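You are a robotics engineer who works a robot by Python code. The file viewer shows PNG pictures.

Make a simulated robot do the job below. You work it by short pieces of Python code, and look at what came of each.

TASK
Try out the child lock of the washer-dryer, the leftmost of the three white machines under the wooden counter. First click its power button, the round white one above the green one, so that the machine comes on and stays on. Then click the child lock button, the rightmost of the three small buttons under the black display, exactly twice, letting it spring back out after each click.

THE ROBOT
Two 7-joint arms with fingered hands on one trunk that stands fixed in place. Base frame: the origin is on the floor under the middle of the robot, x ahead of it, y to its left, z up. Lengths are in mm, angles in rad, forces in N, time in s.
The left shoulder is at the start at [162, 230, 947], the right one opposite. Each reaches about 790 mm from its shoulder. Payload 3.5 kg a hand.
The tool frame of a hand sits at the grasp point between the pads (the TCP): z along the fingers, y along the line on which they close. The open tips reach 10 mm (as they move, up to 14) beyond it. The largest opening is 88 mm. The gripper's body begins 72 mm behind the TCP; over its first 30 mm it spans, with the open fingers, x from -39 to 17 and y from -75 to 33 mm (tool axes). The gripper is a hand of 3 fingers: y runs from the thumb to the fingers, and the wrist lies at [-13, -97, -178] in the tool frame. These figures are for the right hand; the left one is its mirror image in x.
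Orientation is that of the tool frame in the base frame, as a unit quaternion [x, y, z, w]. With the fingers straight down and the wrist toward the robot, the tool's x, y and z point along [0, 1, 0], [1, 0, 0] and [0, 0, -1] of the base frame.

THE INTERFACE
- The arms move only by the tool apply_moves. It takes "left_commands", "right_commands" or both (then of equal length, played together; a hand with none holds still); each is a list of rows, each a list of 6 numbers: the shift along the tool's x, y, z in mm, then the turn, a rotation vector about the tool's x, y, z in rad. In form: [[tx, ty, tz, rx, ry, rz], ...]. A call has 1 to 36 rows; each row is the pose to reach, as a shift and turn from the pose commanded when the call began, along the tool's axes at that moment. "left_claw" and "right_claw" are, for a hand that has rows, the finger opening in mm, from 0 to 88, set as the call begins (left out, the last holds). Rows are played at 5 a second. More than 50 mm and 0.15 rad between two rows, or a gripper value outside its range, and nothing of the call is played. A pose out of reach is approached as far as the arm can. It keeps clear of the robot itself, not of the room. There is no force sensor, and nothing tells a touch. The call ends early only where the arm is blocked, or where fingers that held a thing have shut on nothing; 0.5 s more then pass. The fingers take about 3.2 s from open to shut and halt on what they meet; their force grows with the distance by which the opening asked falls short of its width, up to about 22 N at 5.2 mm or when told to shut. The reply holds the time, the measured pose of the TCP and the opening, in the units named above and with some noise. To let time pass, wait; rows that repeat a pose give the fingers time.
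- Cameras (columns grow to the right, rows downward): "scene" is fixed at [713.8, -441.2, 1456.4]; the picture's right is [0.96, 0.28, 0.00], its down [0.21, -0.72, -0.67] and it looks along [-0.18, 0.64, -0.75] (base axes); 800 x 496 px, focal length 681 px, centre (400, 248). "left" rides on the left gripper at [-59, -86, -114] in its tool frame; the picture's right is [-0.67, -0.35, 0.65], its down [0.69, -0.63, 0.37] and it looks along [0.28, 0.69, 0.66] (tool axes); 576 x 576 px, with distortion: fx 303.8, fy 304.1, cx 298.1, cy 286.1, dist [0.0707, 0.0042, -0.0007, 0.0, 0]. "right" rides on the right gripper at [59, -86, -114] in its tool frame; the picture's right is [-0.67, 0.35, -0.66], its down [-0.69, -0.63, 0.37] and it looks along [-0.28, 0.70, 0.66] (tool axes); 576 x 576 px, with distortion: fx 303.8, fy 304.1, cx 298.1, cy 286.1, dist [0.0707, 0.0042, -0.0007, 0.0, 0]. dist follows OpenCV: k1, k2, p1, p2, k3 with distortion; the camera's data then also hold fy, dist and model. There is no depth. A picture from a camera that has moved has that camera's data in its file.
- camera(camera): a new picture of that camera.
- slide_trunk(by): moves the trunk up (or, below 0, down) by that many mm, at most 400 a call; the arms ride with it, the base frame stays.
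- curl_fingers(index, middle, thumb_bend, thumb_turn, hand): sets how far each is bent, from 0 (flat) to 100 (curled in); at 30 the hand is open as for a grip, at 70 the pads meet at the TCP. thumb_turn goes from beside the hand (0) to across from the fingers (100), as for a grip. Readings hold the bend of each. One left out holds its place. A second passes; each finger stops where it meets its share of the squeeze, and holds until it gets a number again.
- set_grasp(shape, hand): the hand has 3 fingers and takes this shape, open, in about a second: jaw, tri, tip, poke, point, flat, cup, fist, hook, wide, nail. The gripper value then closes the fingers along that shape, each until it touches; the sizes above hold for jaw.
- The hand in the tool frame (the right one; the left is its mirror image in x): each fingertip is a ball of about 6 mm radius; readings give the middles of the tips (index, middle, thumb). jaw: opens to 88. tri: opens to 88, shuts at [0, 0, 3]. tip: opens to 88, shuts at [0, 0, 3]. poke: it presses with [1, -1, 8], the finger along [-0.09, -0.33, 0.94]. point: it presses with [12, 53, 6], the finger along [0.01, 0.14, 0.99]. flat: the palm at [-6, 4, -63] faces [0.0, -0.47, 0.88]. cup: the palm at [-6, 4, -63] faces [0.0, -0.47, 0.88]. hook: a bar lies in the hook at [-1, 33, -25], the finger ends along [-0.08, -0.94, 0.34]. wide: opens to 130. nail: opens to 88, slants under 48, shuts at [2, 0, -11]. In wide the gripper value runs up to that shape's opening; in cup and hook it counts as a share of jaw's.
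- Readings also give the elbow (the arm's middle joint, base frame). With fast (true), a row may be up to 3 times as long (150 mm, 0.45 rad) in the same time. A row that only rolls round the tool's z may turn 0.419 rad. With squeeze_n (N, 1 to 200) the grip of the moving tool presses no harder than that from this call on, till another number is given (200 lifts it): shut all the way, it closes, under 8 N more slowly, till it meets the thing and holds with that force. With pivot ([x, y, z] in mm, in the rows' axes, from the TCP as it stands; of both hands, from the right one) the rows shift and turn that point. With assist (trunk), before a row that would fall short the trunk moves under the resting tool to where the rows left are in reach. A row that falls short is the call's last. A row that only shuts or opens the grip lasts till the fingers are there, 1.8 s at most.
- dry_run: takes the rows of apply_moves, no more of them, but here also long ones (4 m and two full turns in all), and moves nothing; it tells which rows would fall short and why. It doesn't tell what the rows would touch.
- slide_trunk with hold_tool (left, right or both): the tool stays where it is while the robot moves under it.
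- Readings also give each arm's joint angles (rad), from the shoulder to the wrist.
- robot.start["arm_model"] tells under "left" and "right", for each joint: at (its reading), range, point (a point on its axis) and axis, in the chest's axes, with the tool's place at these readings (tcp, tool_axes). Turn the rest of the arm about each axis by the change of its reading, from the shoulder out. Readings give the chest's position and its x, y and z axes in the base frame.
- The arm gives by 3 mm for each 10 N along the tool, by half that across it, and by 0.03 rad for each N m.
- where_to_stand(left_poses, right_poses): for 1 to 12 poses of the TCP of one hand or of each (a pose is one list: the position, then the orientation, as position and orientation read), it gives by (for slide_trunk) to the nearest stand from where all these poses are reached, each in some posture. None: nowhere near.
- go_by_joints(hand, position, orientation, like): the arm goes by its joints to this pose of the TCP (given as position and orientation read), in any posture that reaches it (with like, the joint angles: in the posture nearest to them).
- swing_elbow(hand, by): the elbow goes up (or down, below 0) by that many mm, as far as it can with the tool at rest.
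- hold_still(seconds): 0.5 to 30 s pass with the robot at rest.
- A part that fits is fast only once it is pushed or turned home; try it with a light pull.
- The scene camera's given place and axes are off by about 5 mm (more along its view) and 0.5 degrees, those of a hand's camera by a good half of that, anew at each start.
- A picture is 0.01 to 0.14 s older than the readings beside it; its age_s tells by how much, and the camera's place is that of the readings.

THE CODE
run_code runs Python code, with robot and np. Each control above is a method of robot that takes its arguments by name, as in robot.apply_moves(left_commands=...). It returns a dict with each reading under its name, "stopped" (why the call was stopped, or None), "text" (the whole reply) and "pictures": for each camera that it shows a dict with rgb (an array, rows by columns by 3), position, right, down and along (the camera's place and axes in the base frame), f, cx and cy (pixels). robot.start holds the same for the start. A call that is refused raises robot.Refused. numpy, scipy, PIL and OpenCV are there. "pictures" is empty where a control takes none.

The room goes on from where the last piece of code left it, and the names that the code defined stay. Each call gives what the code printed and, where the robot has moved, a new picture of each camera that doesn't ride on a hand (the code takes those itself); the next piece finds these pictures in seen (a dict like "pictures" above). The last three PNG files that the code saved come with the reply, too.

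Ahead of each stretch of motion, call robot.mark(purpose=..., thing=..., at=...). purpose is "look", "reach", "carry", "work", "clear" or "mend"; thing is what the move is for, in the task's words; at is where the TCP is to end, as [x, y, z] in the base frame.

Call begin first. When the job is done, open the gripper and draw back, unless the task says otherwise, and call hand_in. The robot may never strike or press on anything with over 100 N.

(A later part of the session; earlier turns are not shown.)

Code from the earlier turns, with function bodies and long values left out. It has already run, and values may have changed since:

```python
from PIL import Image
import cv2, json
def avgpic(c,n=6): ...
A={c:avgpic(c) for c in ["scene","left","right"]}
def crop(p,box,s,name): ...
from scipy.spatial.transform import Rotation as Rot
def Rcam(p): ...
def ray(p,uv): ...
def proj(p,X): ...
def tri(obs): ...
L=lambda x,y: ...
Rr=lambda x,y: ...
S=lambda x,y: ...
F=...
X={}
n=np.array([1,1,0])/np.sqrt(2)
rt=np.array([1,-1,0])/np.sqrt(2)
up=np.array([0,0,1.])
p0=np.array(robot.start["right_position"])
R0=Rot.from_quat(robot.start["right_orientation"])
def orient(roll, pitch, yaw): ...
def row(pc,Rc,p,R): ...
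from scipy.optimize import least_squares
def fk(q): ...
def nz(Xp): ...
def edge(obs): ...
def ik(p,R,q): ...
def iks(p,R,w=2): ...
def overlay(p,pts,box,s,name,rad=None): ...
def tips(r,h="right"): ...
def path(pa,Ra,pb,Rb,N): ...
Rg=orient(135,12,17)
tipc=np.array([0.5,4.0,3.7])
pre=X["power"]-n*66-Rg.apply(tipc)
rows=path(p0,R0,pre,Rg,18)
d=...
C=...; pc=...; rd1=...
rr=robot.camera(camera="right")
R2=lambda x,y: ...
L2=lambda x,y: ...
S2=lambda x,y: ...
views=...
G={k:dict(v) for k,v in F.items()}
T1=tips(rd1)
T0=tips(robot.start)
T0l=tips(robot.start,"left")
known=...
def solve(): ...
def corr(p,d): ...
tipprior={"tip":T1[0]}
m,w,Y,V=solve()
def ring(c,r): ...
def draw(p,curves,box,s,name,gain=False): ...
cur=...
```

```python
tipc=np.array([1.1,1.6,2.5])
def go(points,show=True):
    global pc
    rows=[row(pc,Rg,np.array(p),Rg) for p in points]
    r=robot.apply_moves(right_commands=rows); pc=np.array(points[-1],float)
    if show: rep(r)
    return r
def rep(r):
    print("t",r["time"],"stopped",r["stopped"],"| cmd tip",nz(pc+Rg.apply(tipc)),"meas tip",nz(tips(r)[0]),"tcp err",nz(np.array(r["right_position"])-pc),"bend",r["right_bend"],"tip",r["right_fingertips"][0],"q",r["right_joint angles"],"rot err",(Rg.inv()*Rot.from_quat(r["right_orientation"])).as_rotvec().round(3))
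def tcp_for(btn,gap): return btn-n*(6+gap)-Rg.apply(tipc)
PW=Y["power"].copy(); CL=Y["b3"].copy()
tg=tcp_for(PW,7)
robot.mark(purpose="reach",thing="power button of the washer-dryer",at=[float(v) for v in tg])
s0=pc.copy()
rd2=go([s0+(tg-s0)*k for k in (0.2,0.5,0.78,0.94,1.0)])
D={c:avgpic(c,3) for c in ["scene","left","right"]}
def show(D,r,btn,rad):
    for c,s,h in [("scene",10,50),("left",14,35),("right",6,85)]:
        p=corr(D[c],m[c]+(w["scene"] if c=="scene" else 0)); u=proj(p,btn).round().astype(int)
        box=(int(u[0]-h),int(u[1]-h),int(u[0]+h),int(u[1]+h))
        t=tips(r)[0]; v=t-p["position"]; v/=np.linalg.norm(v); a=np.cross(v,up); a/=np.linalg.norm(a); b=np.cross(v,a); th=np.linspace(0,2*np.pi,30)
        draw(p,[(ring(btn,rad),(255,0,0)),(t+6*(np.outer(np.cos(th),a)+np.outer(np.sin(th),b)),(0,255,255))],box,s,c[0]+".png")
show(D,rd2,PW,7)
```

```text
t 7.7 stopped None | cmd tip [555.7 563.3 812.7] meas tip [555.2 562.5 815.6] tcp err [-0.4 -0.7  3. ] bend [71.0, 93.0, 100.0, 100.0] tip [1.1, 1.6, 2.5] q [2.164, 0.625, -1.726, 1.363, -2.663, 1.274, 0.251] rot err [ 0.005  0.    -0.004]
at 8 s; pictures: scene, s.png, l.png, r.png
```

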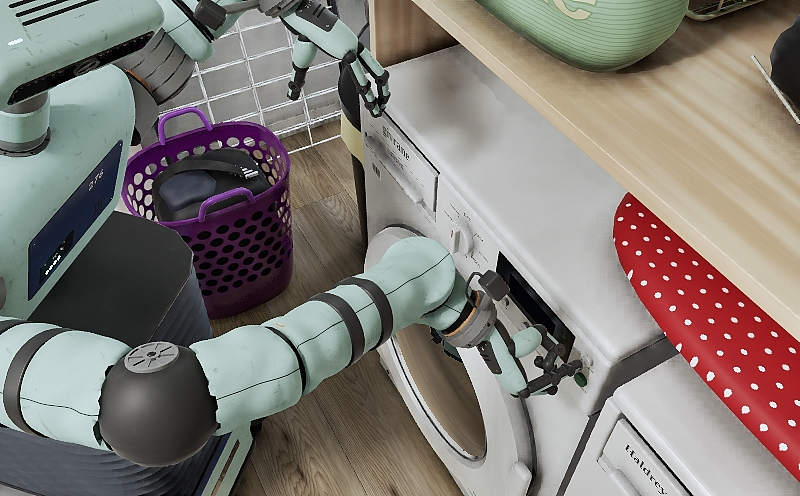

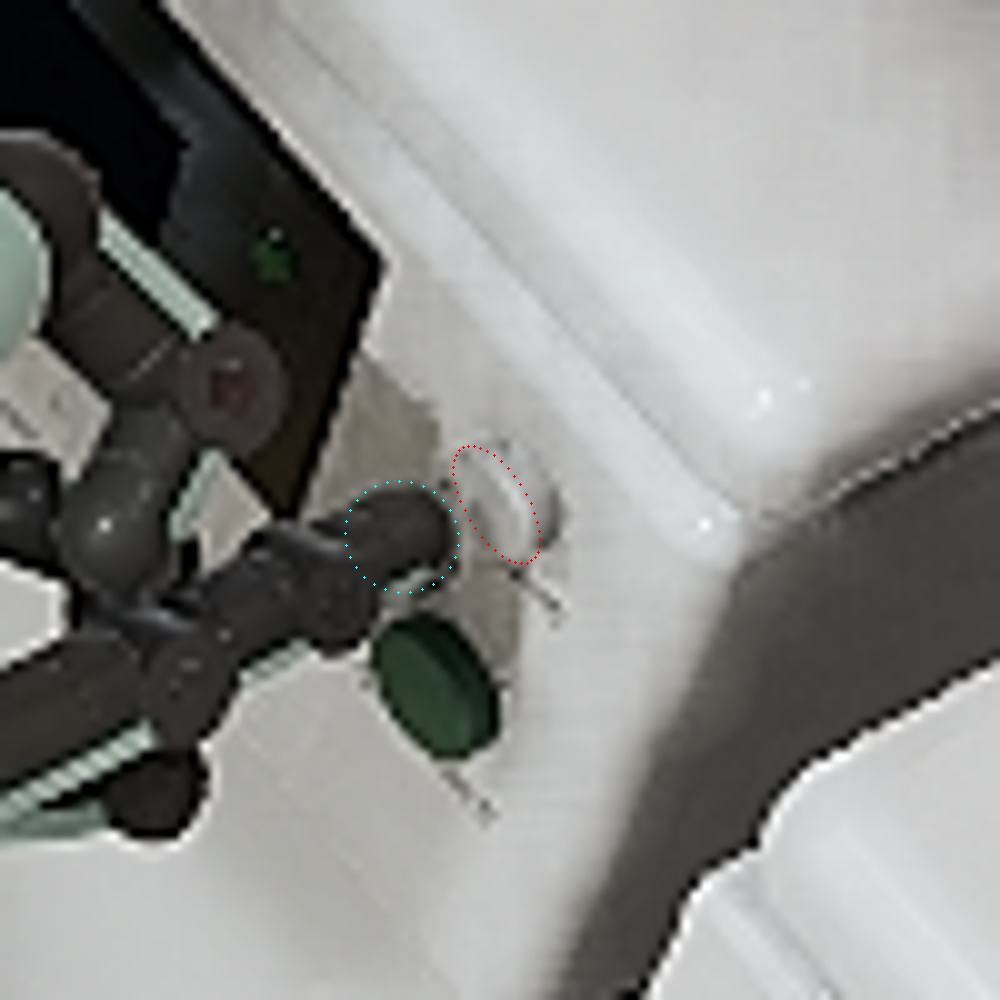

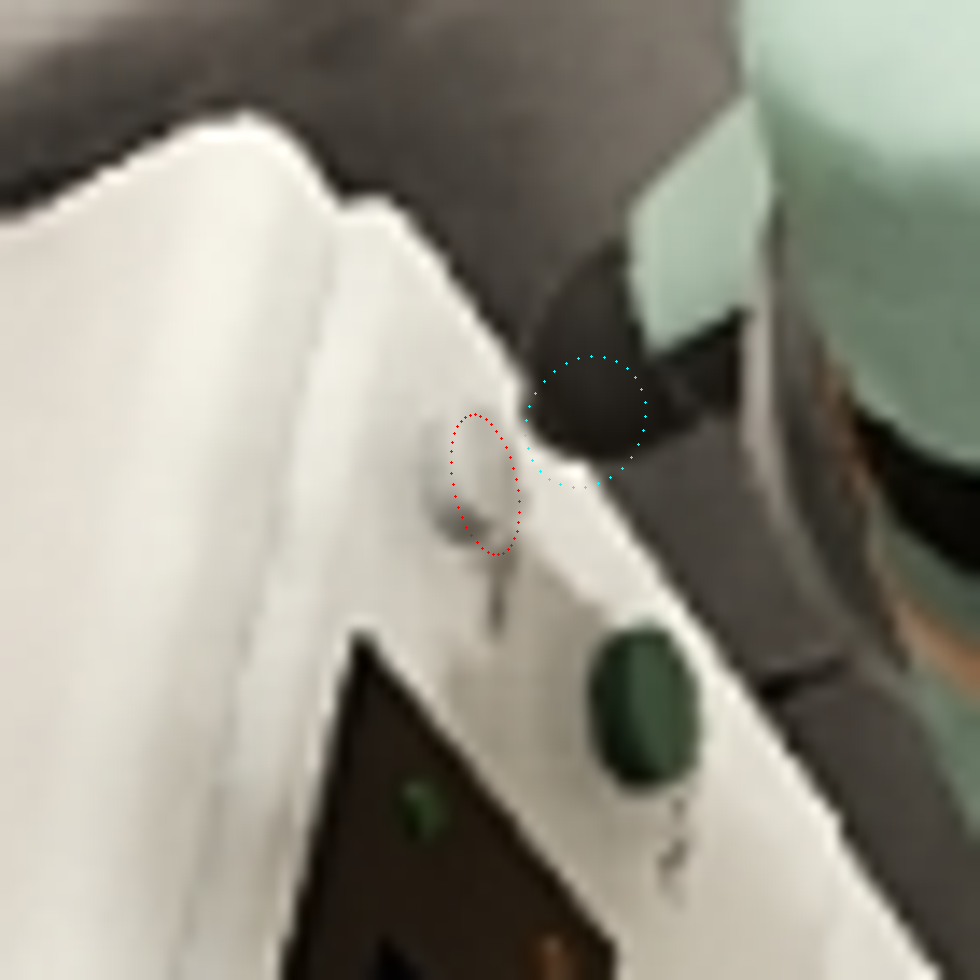

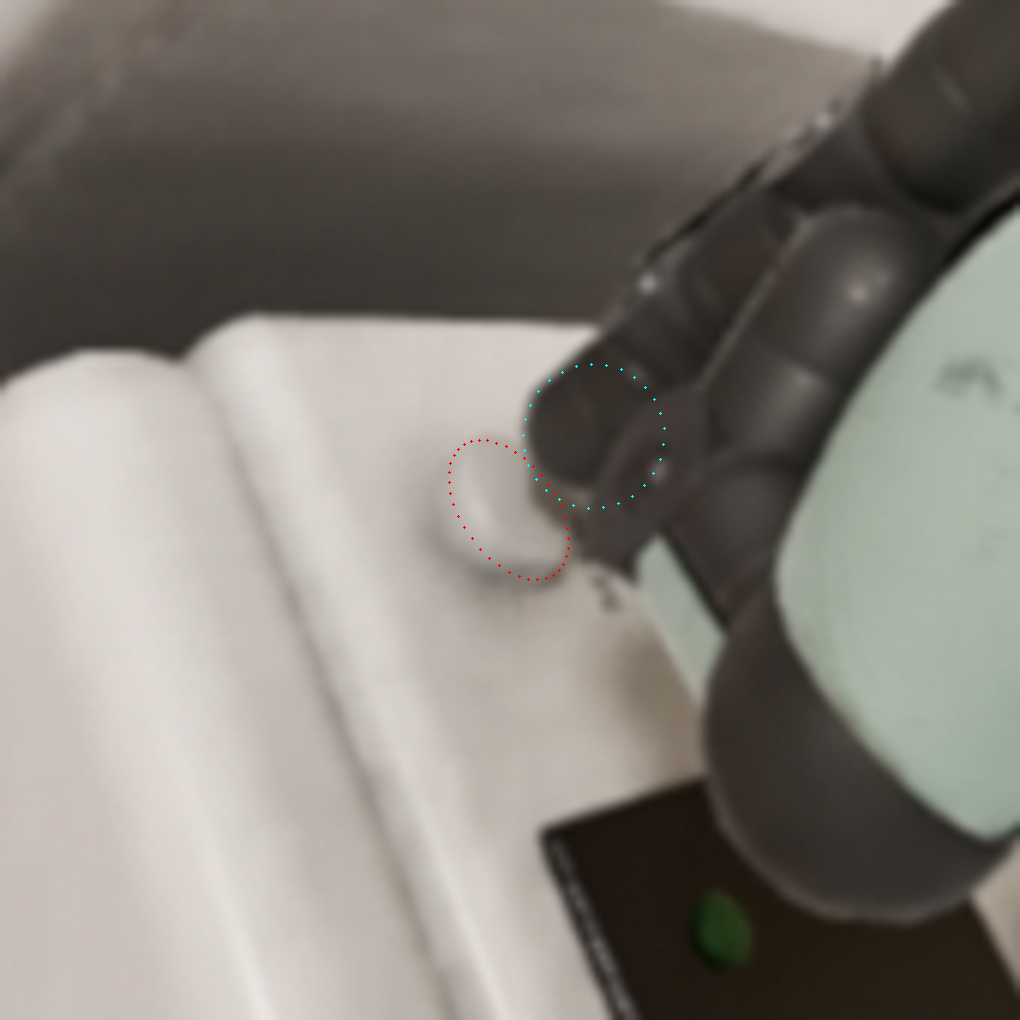

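```python
tj,e=tri([(V["scene"],S2(340,384)),(V["r2"],R2(645,225))]); print("thumb joint rel. to tip",nz(tj-Y["tip"]),e)
bias=-2.6*up+0.4*rt
tg=tcp_for(PW,-5.5)+bias
robot.mark(purpose="work",thing="power button of the washer-dryer",at=[float(v) for v in tg])
rd3=go([tcp_for(PW,g)+bias for g in (4,0.5,-3,-5.5)])
E={c:avgpic(c,1) for c in ["scene","left","right"]}
show(E,rd3,PW,7)
```

```text
thumb joint rel. to tip [-17.5 -14.7  23.2] [array([-0.1,  0.1]), array([-0.3,  0.3])]
t 8.9 stopped None | cmd tip [568.2 563.7 810.1] meas tip [565.1 561.8 810.7] tcp err [-3.  -1.8  0.7] bend [71.0, 93.0, 100.0, 100.0] tip [1.1, 1.6, 2.5] q [2.154, 0.583, -1.717, 1.295, -2.649, 1.258, 0.23] rot err [ 0.    -0.001 -0.002]
at 9 s; pictures: scene, s.png, l.png, r.png
```

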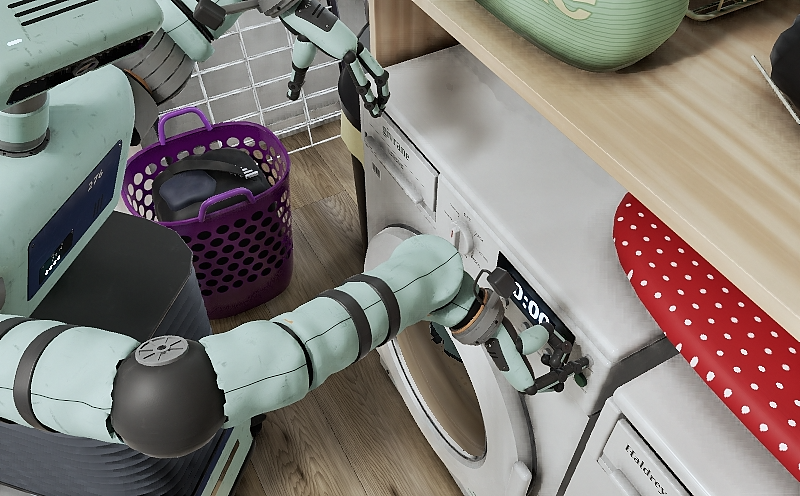

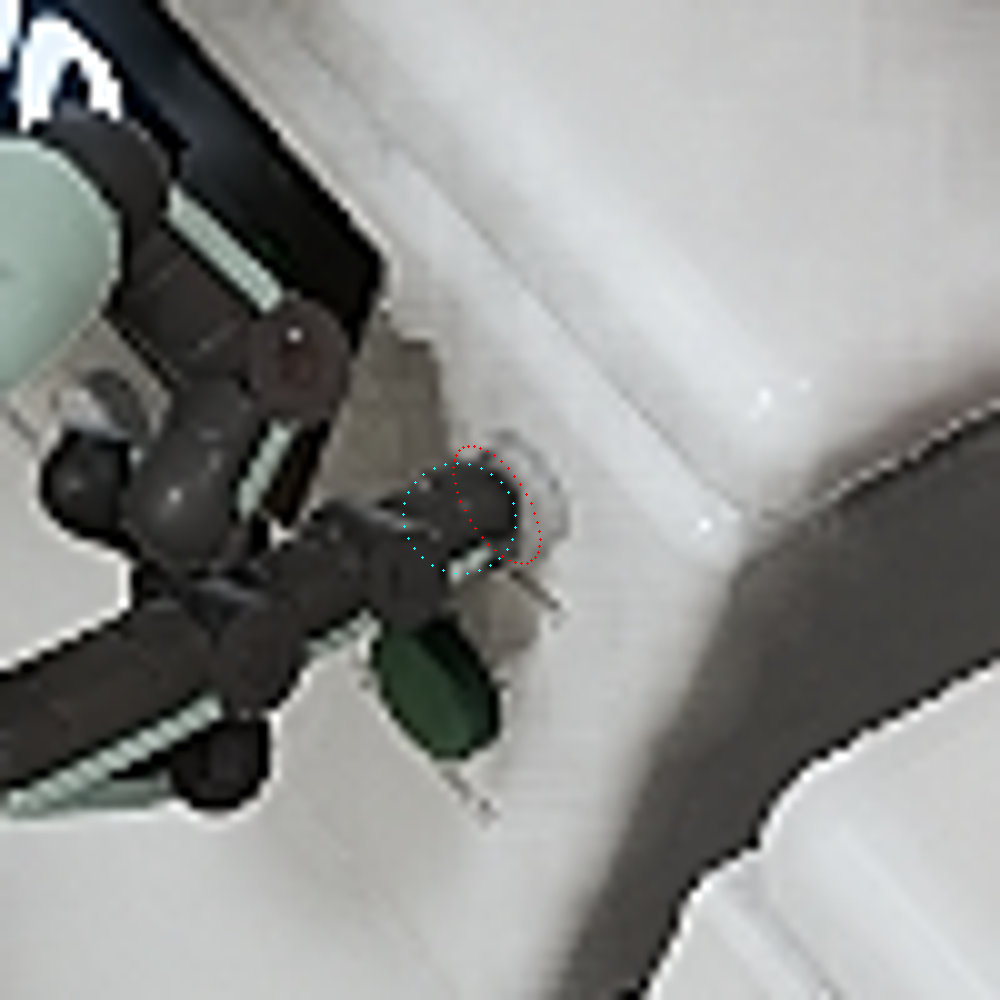

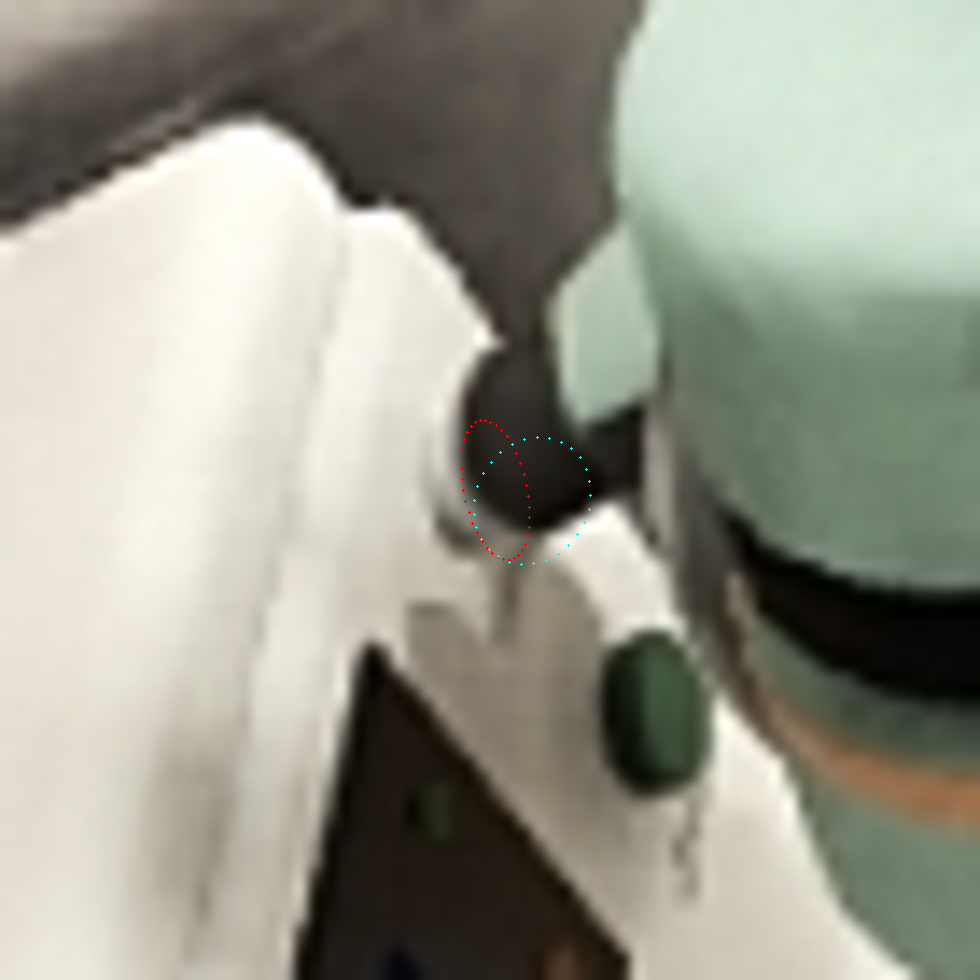

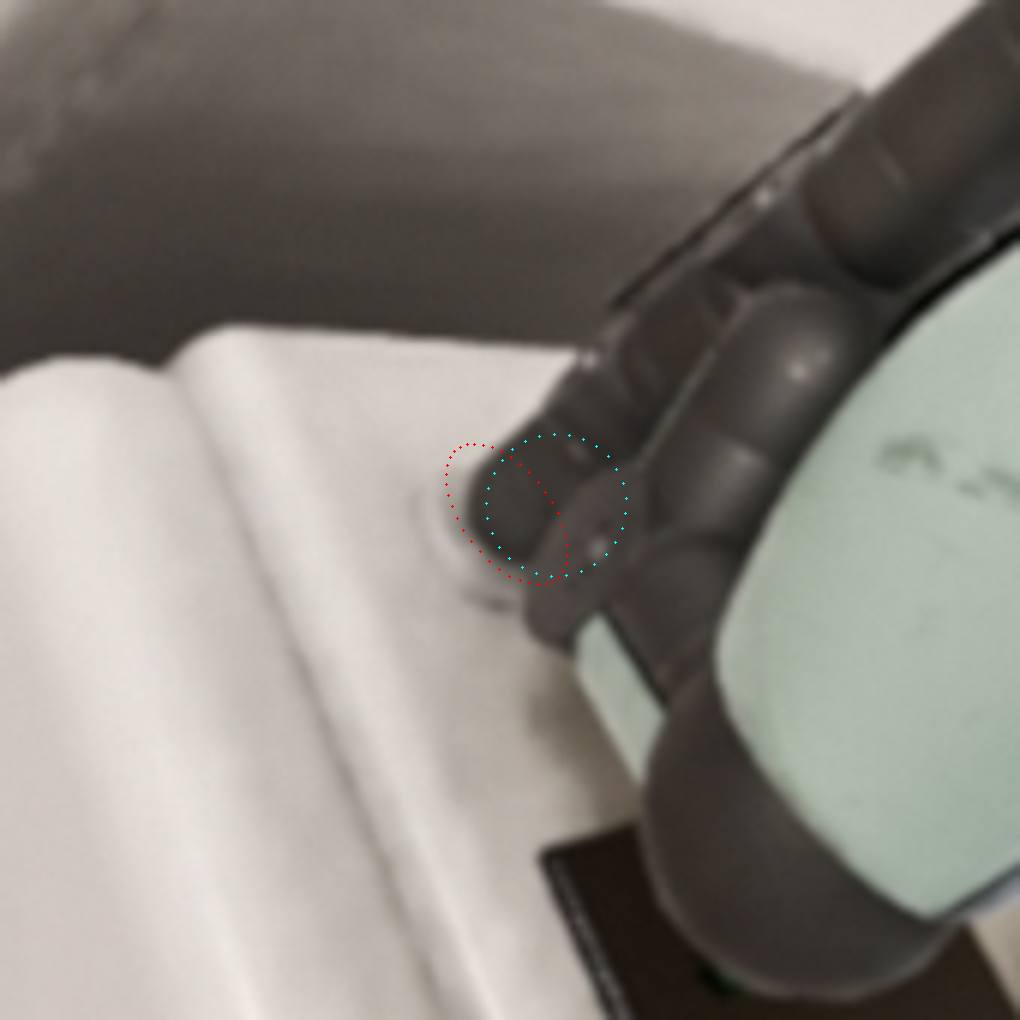

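```python
bias=-1.5*up+0.8*rt
a=tcp_for(PW,20)+bias; b=tcp_for(CL,20)+bias; tg=tcp_for(CL,7)+bias
pts=[pc-n*7,pc-n*17,a+(b-a)*0.12,a+(b-a)*0.4-n*3,a+(b-a)*0.7-n*3,a+(b-a)*0.92,tcp_for(CL,12)+bias,tg]
d=robot.dry_run(right_commands=[row(pc,Rg,p,Rg) for p in pts+[tcp_for(CL,-6)]])["text"]; print(d)
if d.startswith("every row"):
    robot.mark(purpose="reach",thing="child lock button",at=[float(v) for v in tg])
    rd4=go(pts)
    H={c:avgpic(c,3) for c in ["scene","left","right"]}
    show(H,rd4,CL,5.5)
    Image.fromarray(H["right"]["rgb"]).resize((1152,1152),Image.BICUBIC).save("l.png")
```

```text
every row is in reach
right fingertips at the last pose, as now bent (base frame): [[760.0, 44.0, 756.0], [719.0, 33.0, 761.0], [728.0, 28.0, 768.0]]
t 10.9 stopped None | cmd tip [555.9 507.9 751.7] meas tip [554.8 505.9 754.2] tcp err [-1.3 -0.8  0.8] bend [71.0, 93.0, 100.0, 100.0] tip [1.4, -0.3, 2.0] q [2.218, 0.471, -1.941, 1.414, -2.676, 1.267, 0.546] rot err [ 0.001 -0.002 -0.003]
at 11 s; pictures: scene, s.png, r.png, l.png
```

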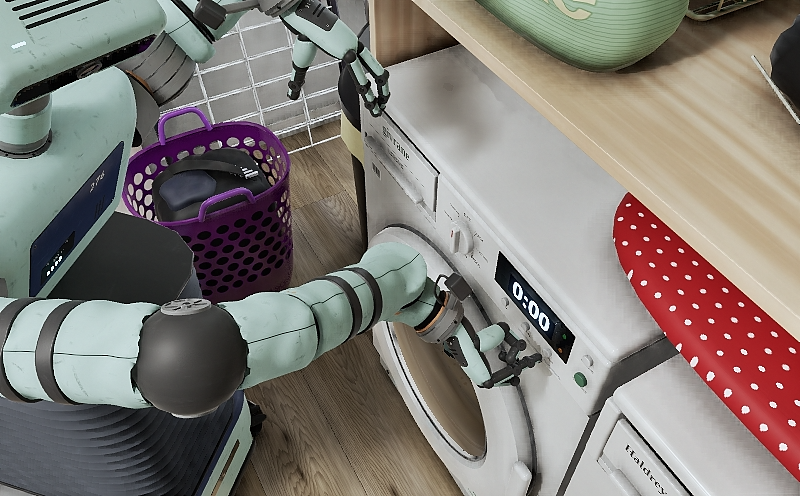

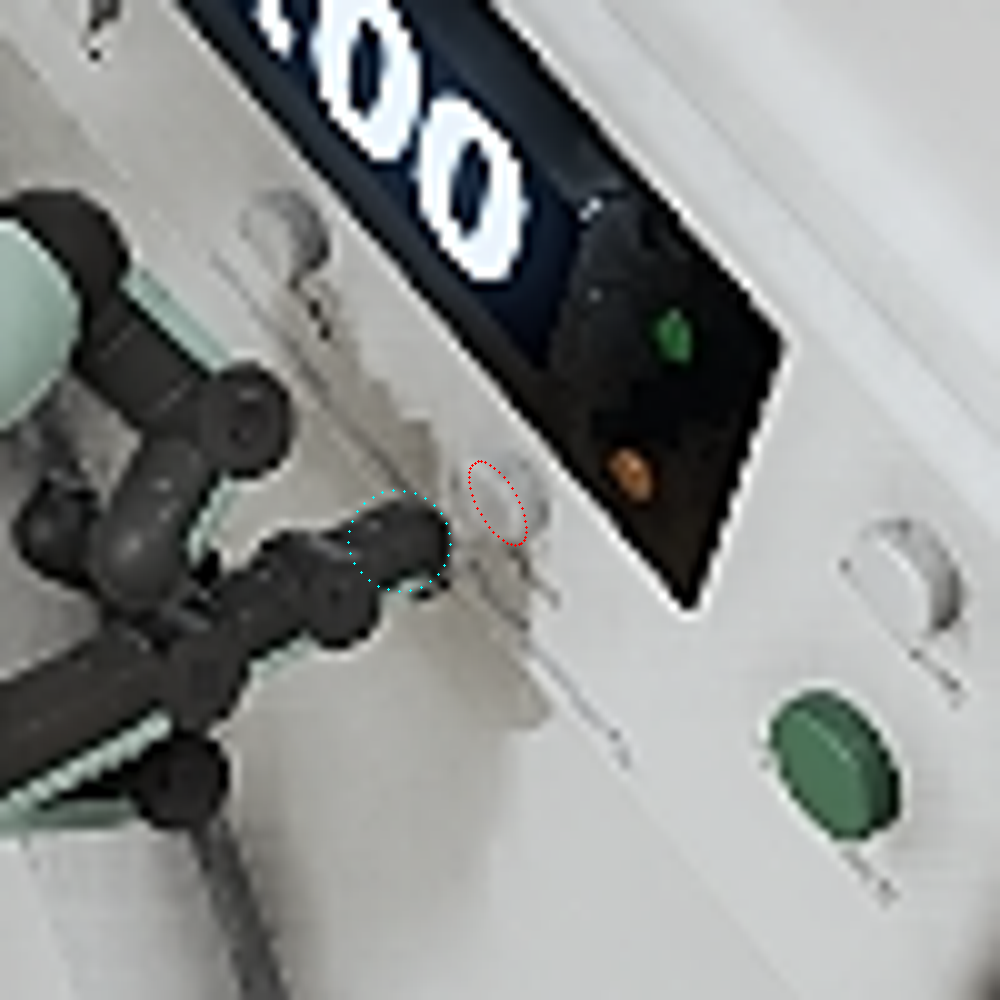

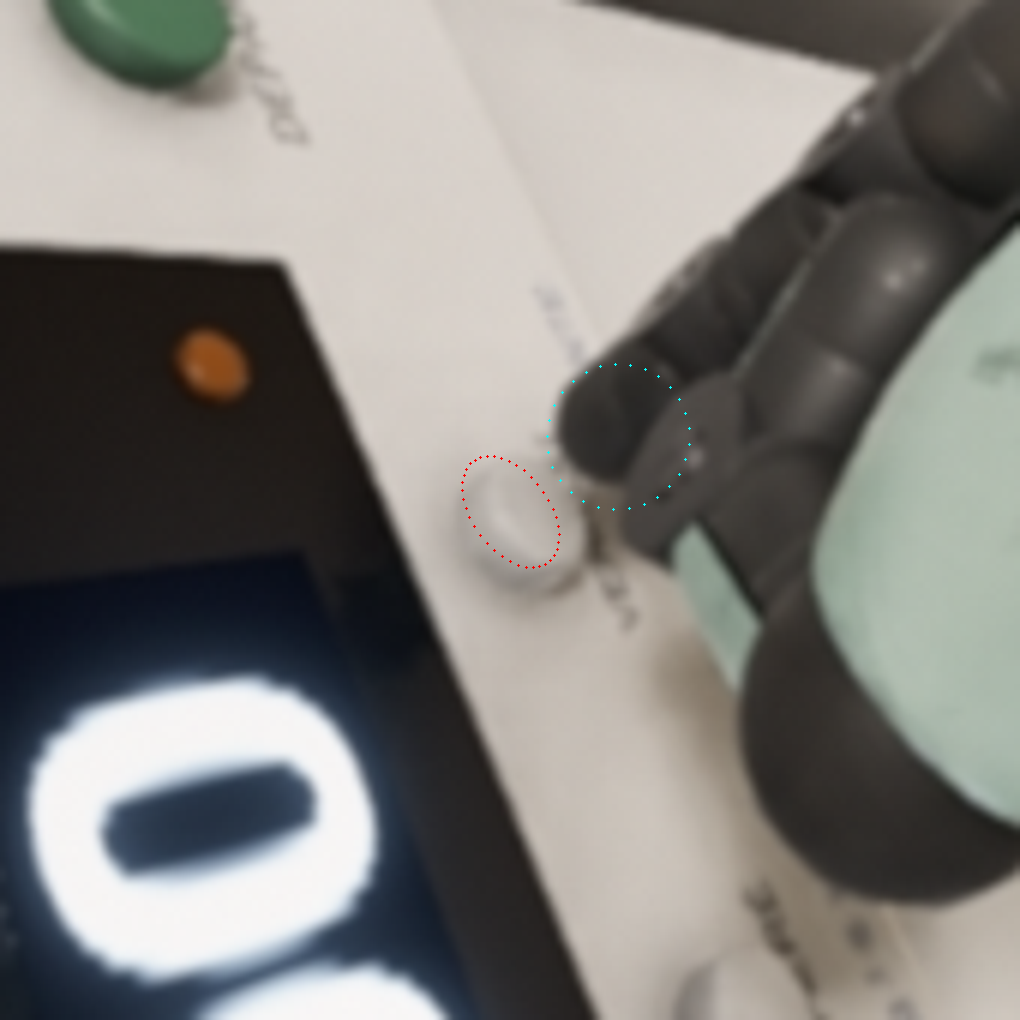

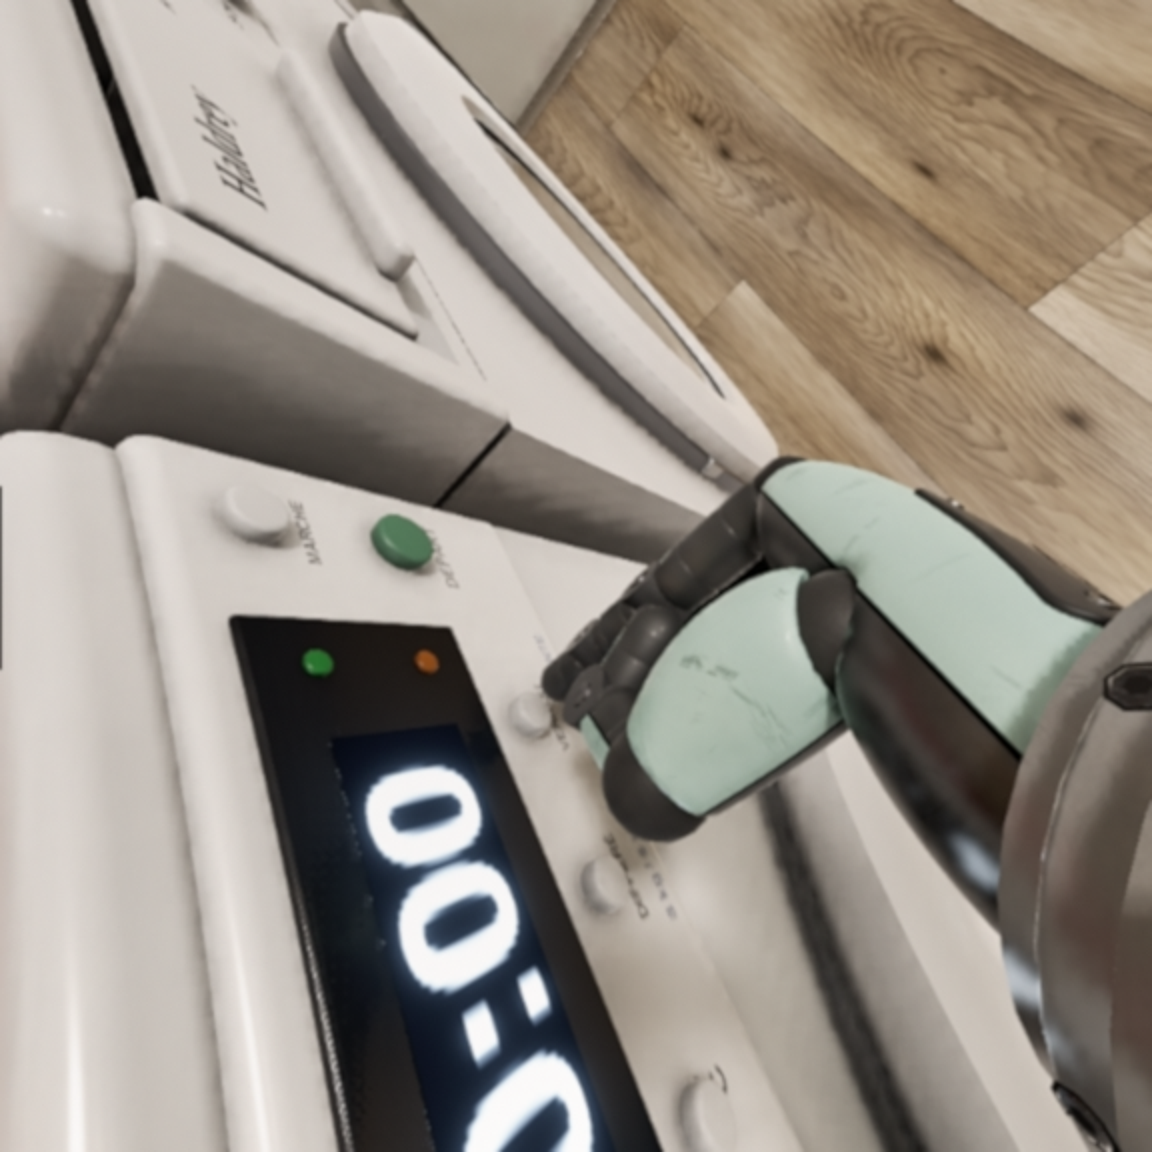

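```python
def blob(p,uv,kind,h=14):
    u,v=int(uv[0]),int(uv[1]); im=p["rgb"][v-h:v+h,u-h:u+h].astype(float)
    s=im[...,1]-im[...,0] if kind=="g" else im[...,0]-im[...,2]
    mk=s>(s.max()+np.median(s))/2; yy,xx=np.nonzero(mk); return np.array([u-h+xx.mean()+.5,v-h+yy.mean()+.5])
ph=corr(H["right"],m["right"])
for k,kind in [("ledG","g"),("ledO","o")]:
    print(k,proj(ph,Y[k]).round(1),blob(ph,proj(ph,Y[k]),kind).round(1))
for k in ["dTR","dBR","iTR","iBR","green","power","b3","b2"]: print(k,proj(ph,Y[k]).round(1))
crop(H["right"],(100,230,330,470),5,"r.png")
im=np.array(Image.fromarray(H["right"]["rgb"]).crop((240,315,310,385)).resize((980,980),Image.BICUBIC)); Image.fromarray(np.clip((im.astype(float)-140)*3,0,255).astype(np.uint8)).save("l.png")
```

```text
ledG [151.4 328.9] [158.7 331.2]
ledO [208.3 328.7] [213.4 330.8]
dTR [104.6 304.8]
dBR [221.2 311.5]
iTR [158.7 368.8]
iBR [223.  360.6]
green [198.5 266.8]
power [122.3 251.7]
b3 [263.2 355.1]
b2 [301.5 443.1]
at 11 s; pictures: r.png, l.png
```

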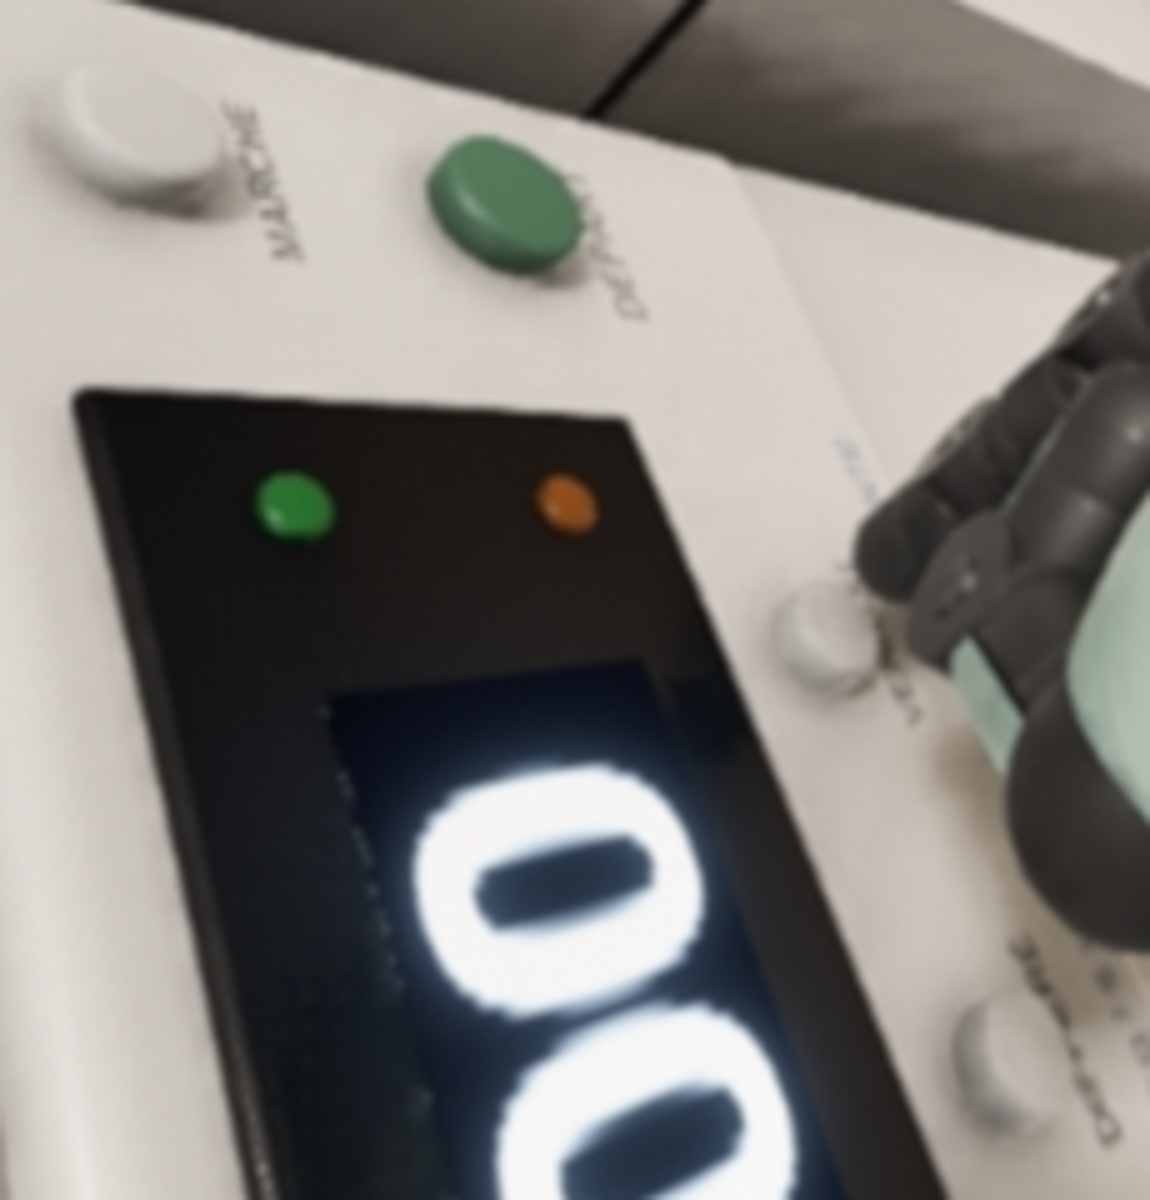

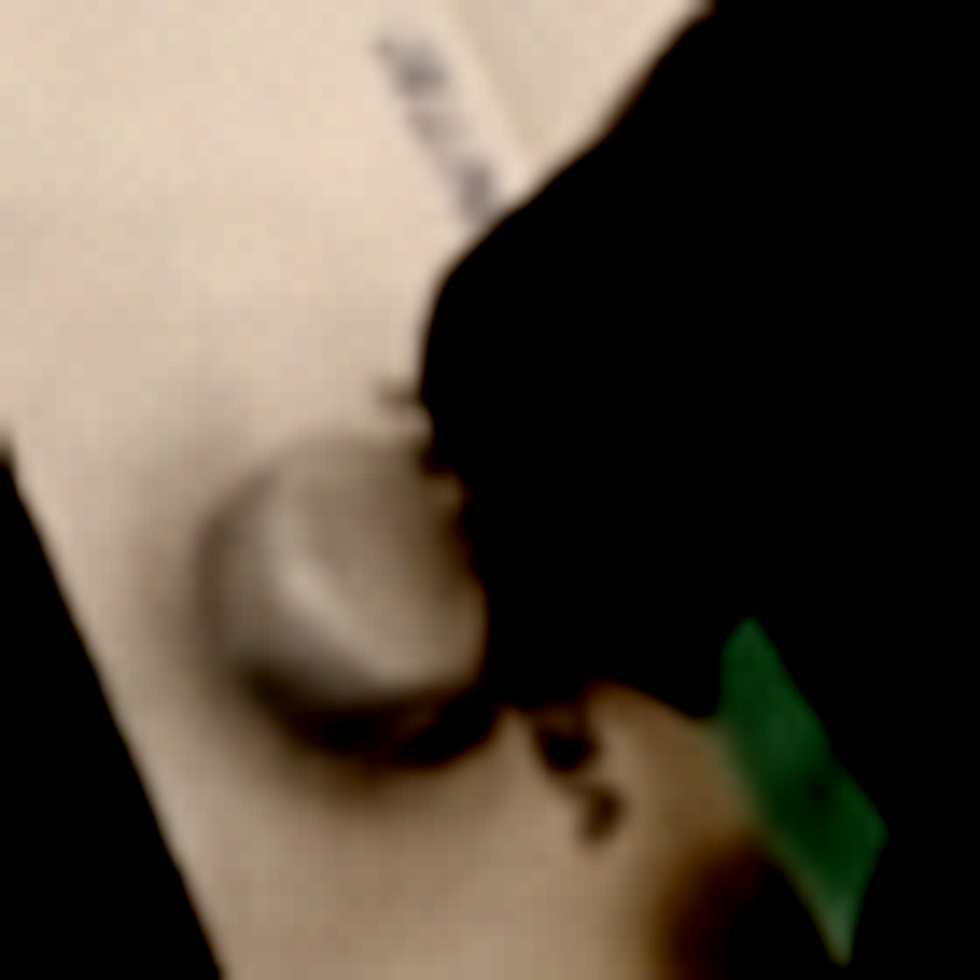

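```python
R4=lambda x,y:(100+x/5,230+y/5)
views["r4"]=("right",H["right"]); views["r3"]=("right",D["right"])
for k,uv in dict(dTR=R4(73,391),dBR=R4(628,419),ledG=(158.9,331.2),ledO=(213.4,330.8),green=R4(513,194),power=R4(143,124),b3=(240+385/14,315+560/14),iTR=R4(329,696),iBR=R4(641,658),b2=R4(1027,1058)).items(): G[k]["r4"]=uv
def org(Dk,c,btn,h):
    p=corr(Dk[c],m[c]+(w["scene"] if c=="scene" else 0)); return proj(p,btn).round().astype(int)-h
o3=org(D,"right",PW,85); os3=org(D,"scene",PW,50); os4=org(H,"scene",CL,50)
G["ledG"]["r3"]=tuple(o3+np.array([722,930])/6); G["dTR"]["r3"]=tuple(o3+np.array([539,833])/6)
G["tip3"]=dict(scene=tuple(os3+np.array([404,538])/10),r3=R2(587,170))
G["tip4"]=dict(scene=tuple(os4+np.array([406,546])/10),r4=R2(587,170))
tp=lambda r: np.array(r["right_position"])+Rot.from_quat(r["right_orientation"]).apply(tipc)
tipprior["tip3"]=tp(rd2); tipprior["tip4"]=tp(rd4)
m2,w2,Y2,V2=solve()
for c in m2: print(c,m2[c].round(4))
for c in w2: print(c,w2[c].round(4))
for k in Y2: print(k,nz(Y2[k]),{v:(proj(V2[v],Y2[k])-uv).round(1).tolist() for v,uv in G[k].items()})
print({k:nz(t) for k,t in tipprior.items()})
```

```text
cost 67.5042027957796 121
scene [-2.3891e+00  3.5000e-01 -1.5756e+00 -1.7000e-03  4.4000e-03  3.5000e-03]
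left [-1.5235  1.403   1.5923 -0.0038  0.0048  0.0029]
right [ 3.5380e-01  3.2700e-02 -4.1065e+00  1.6000e-03  7.0000e-04 -1.5000e-03]
scene [-0.0239  0.0035 -0.0051 -0.0001  0.0003  0.0002]
left [-0.128  -0.1842  0.0083  0.0015  0.0005 -0.0002]
right [-0.0316 -0.0326  0.0912  0.0001 -0.0004 -0.0007]
r2 [ 0.4511 -0.1153  0.5157  0.0013  0.0016 -0.0006]
l2 [ 0.0776  0.2306  0.0125 -0.0023  0.0005  0.0008]
r4 [-5.077e-01 -2.085e-01 -4.962e-01  3.000e-04 -1.400e-03  1.100e-03]
r3 [ 9.980e-02  3.575e-01 -1.643e-01 -1.400e-03  3.000e-04 -1.000e-04]
dTR [573.6 535.9 821. ] {'left': [-0.3, 0.1], 'right': [-0.1, 0.1], 'scene': [-0.2, -0.1], 'r2': [0.5, -0.2], 'l2': [-0.1, 0.2], 'r4': [-0.4, -0.2], 'r3': [0.0, -0.0]}
dBR [573.4 536.  764.5] {'left': [-0.4, 0.1], 'right': [-0.3, 0.2], 'scene': [0.1, -0.1], 'r2': [-0.1, 0.1], 'l2': [-0.4, 0.3], 'r4': [0.0, -0.2]}
dTL [573.6 387.3 821.1] {'left': [0.3, 0.1], 'scene': [-0.1, -0.1]}
dBL [573.5 387.2 764.5] {'left': [-0.1, 0.2], 'scene': [0.3, 0.2]}
ledG [571.1 523.5 807.6] {'left': [0.3, 0.1], 'right': [-0.0, -0.4], 'scene': [0.3, 0.3], 'r2': [0.1, -0.0], 'l2': [0.2, -0.0], 'r4': [-0.1, -0.1], 'r3': [0.0, 0.2]}
ledO [571.  523.5 779.7] {'left': [-0.0, 0.1], 'right': [0.1, -0.2], 'scene': [0.1, -0.2], 'r2': [0.0, 0.1], 'l2': [0.1, 0.3], 'r4': [0.1, -0.2]}
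green [569.2 563.1 772.2] {'left': [0.1, -0.3], 'right': [0.2, -0.1], 'scene': [0.0, 0.1], 'r2': [-0.2, 0.2], 'l2': [0.0, -0.2], 'r4': [0.2, 0.1]}
power [569.6 563.1 811.7] {'left': [0.2, -0.6], 'right': [0.2, 0.0], 'scene': [0.3, -0.1], 'r2': [-0.1, 0.5], 'r4': [0.3, -0.1]}
b3 [569.3 506.5 751.6] {'left': [0.1, -0.3], 'right': [0.3, 0.9], 'scene': [0.0, -0.5], 'r2': [0.2, -0.1], 'r4': [-0.3, 0.5]}
b2 [569.8 461.3 751.2] {'left': [0.3, 0.4], 'right': [0.4, 0.5], 'scene': [-0.1, -0.4], 'r4': [-0.2, 0.1]}
b1 [569.9 416.9 751.3] {'left': [0.2, 0.0], 'scene': [0.1, -0.1]}
iTR [571.2 506.3 809.2] {'left': [-0.1, -0.4], 'right': [0.1, 0.1], 'scene': [-0.1, -0.2], 'r2': [0.1, -0.2], 'r4': [0.0, 0.2]}
iBR [571.1 506.4 778. ] {'left': [0.3, 0.1], 'right': [-0.3, 0.1], 'scene': [-0.2, 0.2], 'r2': [-0.3, -0.0], 'r4': [-0.0, 0.0]}
tip [501.  560.4 818.6] {'scene': [-0.1, 0.2], 'l2': [1.2, -1.1], 'r2': [-0.1, 0.6]}
tip3 [555.3 562.7 815.6] {'scene': [-0.3, -0.1], 'r3': [-0.1, -0.0]}
tip4 [554.6 507.7 753. ] {'scene': [-0.2, 0.9], 'r4': [0.2, 0.7]}
{'tip': array([500.4, 560.5, 818.8]), 'tip3': array([555.2, 562.5, 815.6]), 'tip4': array([554.6, 507. , 752.5])}
at 11 s; pictures: none, as the robot has not moved
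```

```python
m,w=m2,w2; CL=Y2["b3"].copy()
base=pc-0.5*rt-1.1*up
pin=base+n*12.8
robot.mark(purpose="work",thing="child lock button, first click",at=[float(v) for v in pin])
rd5=go([base+n*k for k in (3.5,7,10.3,12.8)])
I1={c:avgpic(c,1) for c in ["scene","left","right"]}
show(I1,rd5,CL,5.5)
crop(I1["right"],(100,230,330,470),5,"l.png")
```

```text
t 12.1 stopped None | cmd tip [568.7 507.4 750.6] meas tip [566.9 506.2 753.8] tcp err [-2.2 -0.  -0.2] bend [71.0, 93.0, 100.0, 100.0] tip [2.6, -1.6, 1.9] q [2.204, 0.436, -1.929, 1.342, -2.653, 1.248, 0.518] rot err [ 0.001 -0.002 -0.003]
at 12 s; pictures: scene, s.png, r.png, l.png
```

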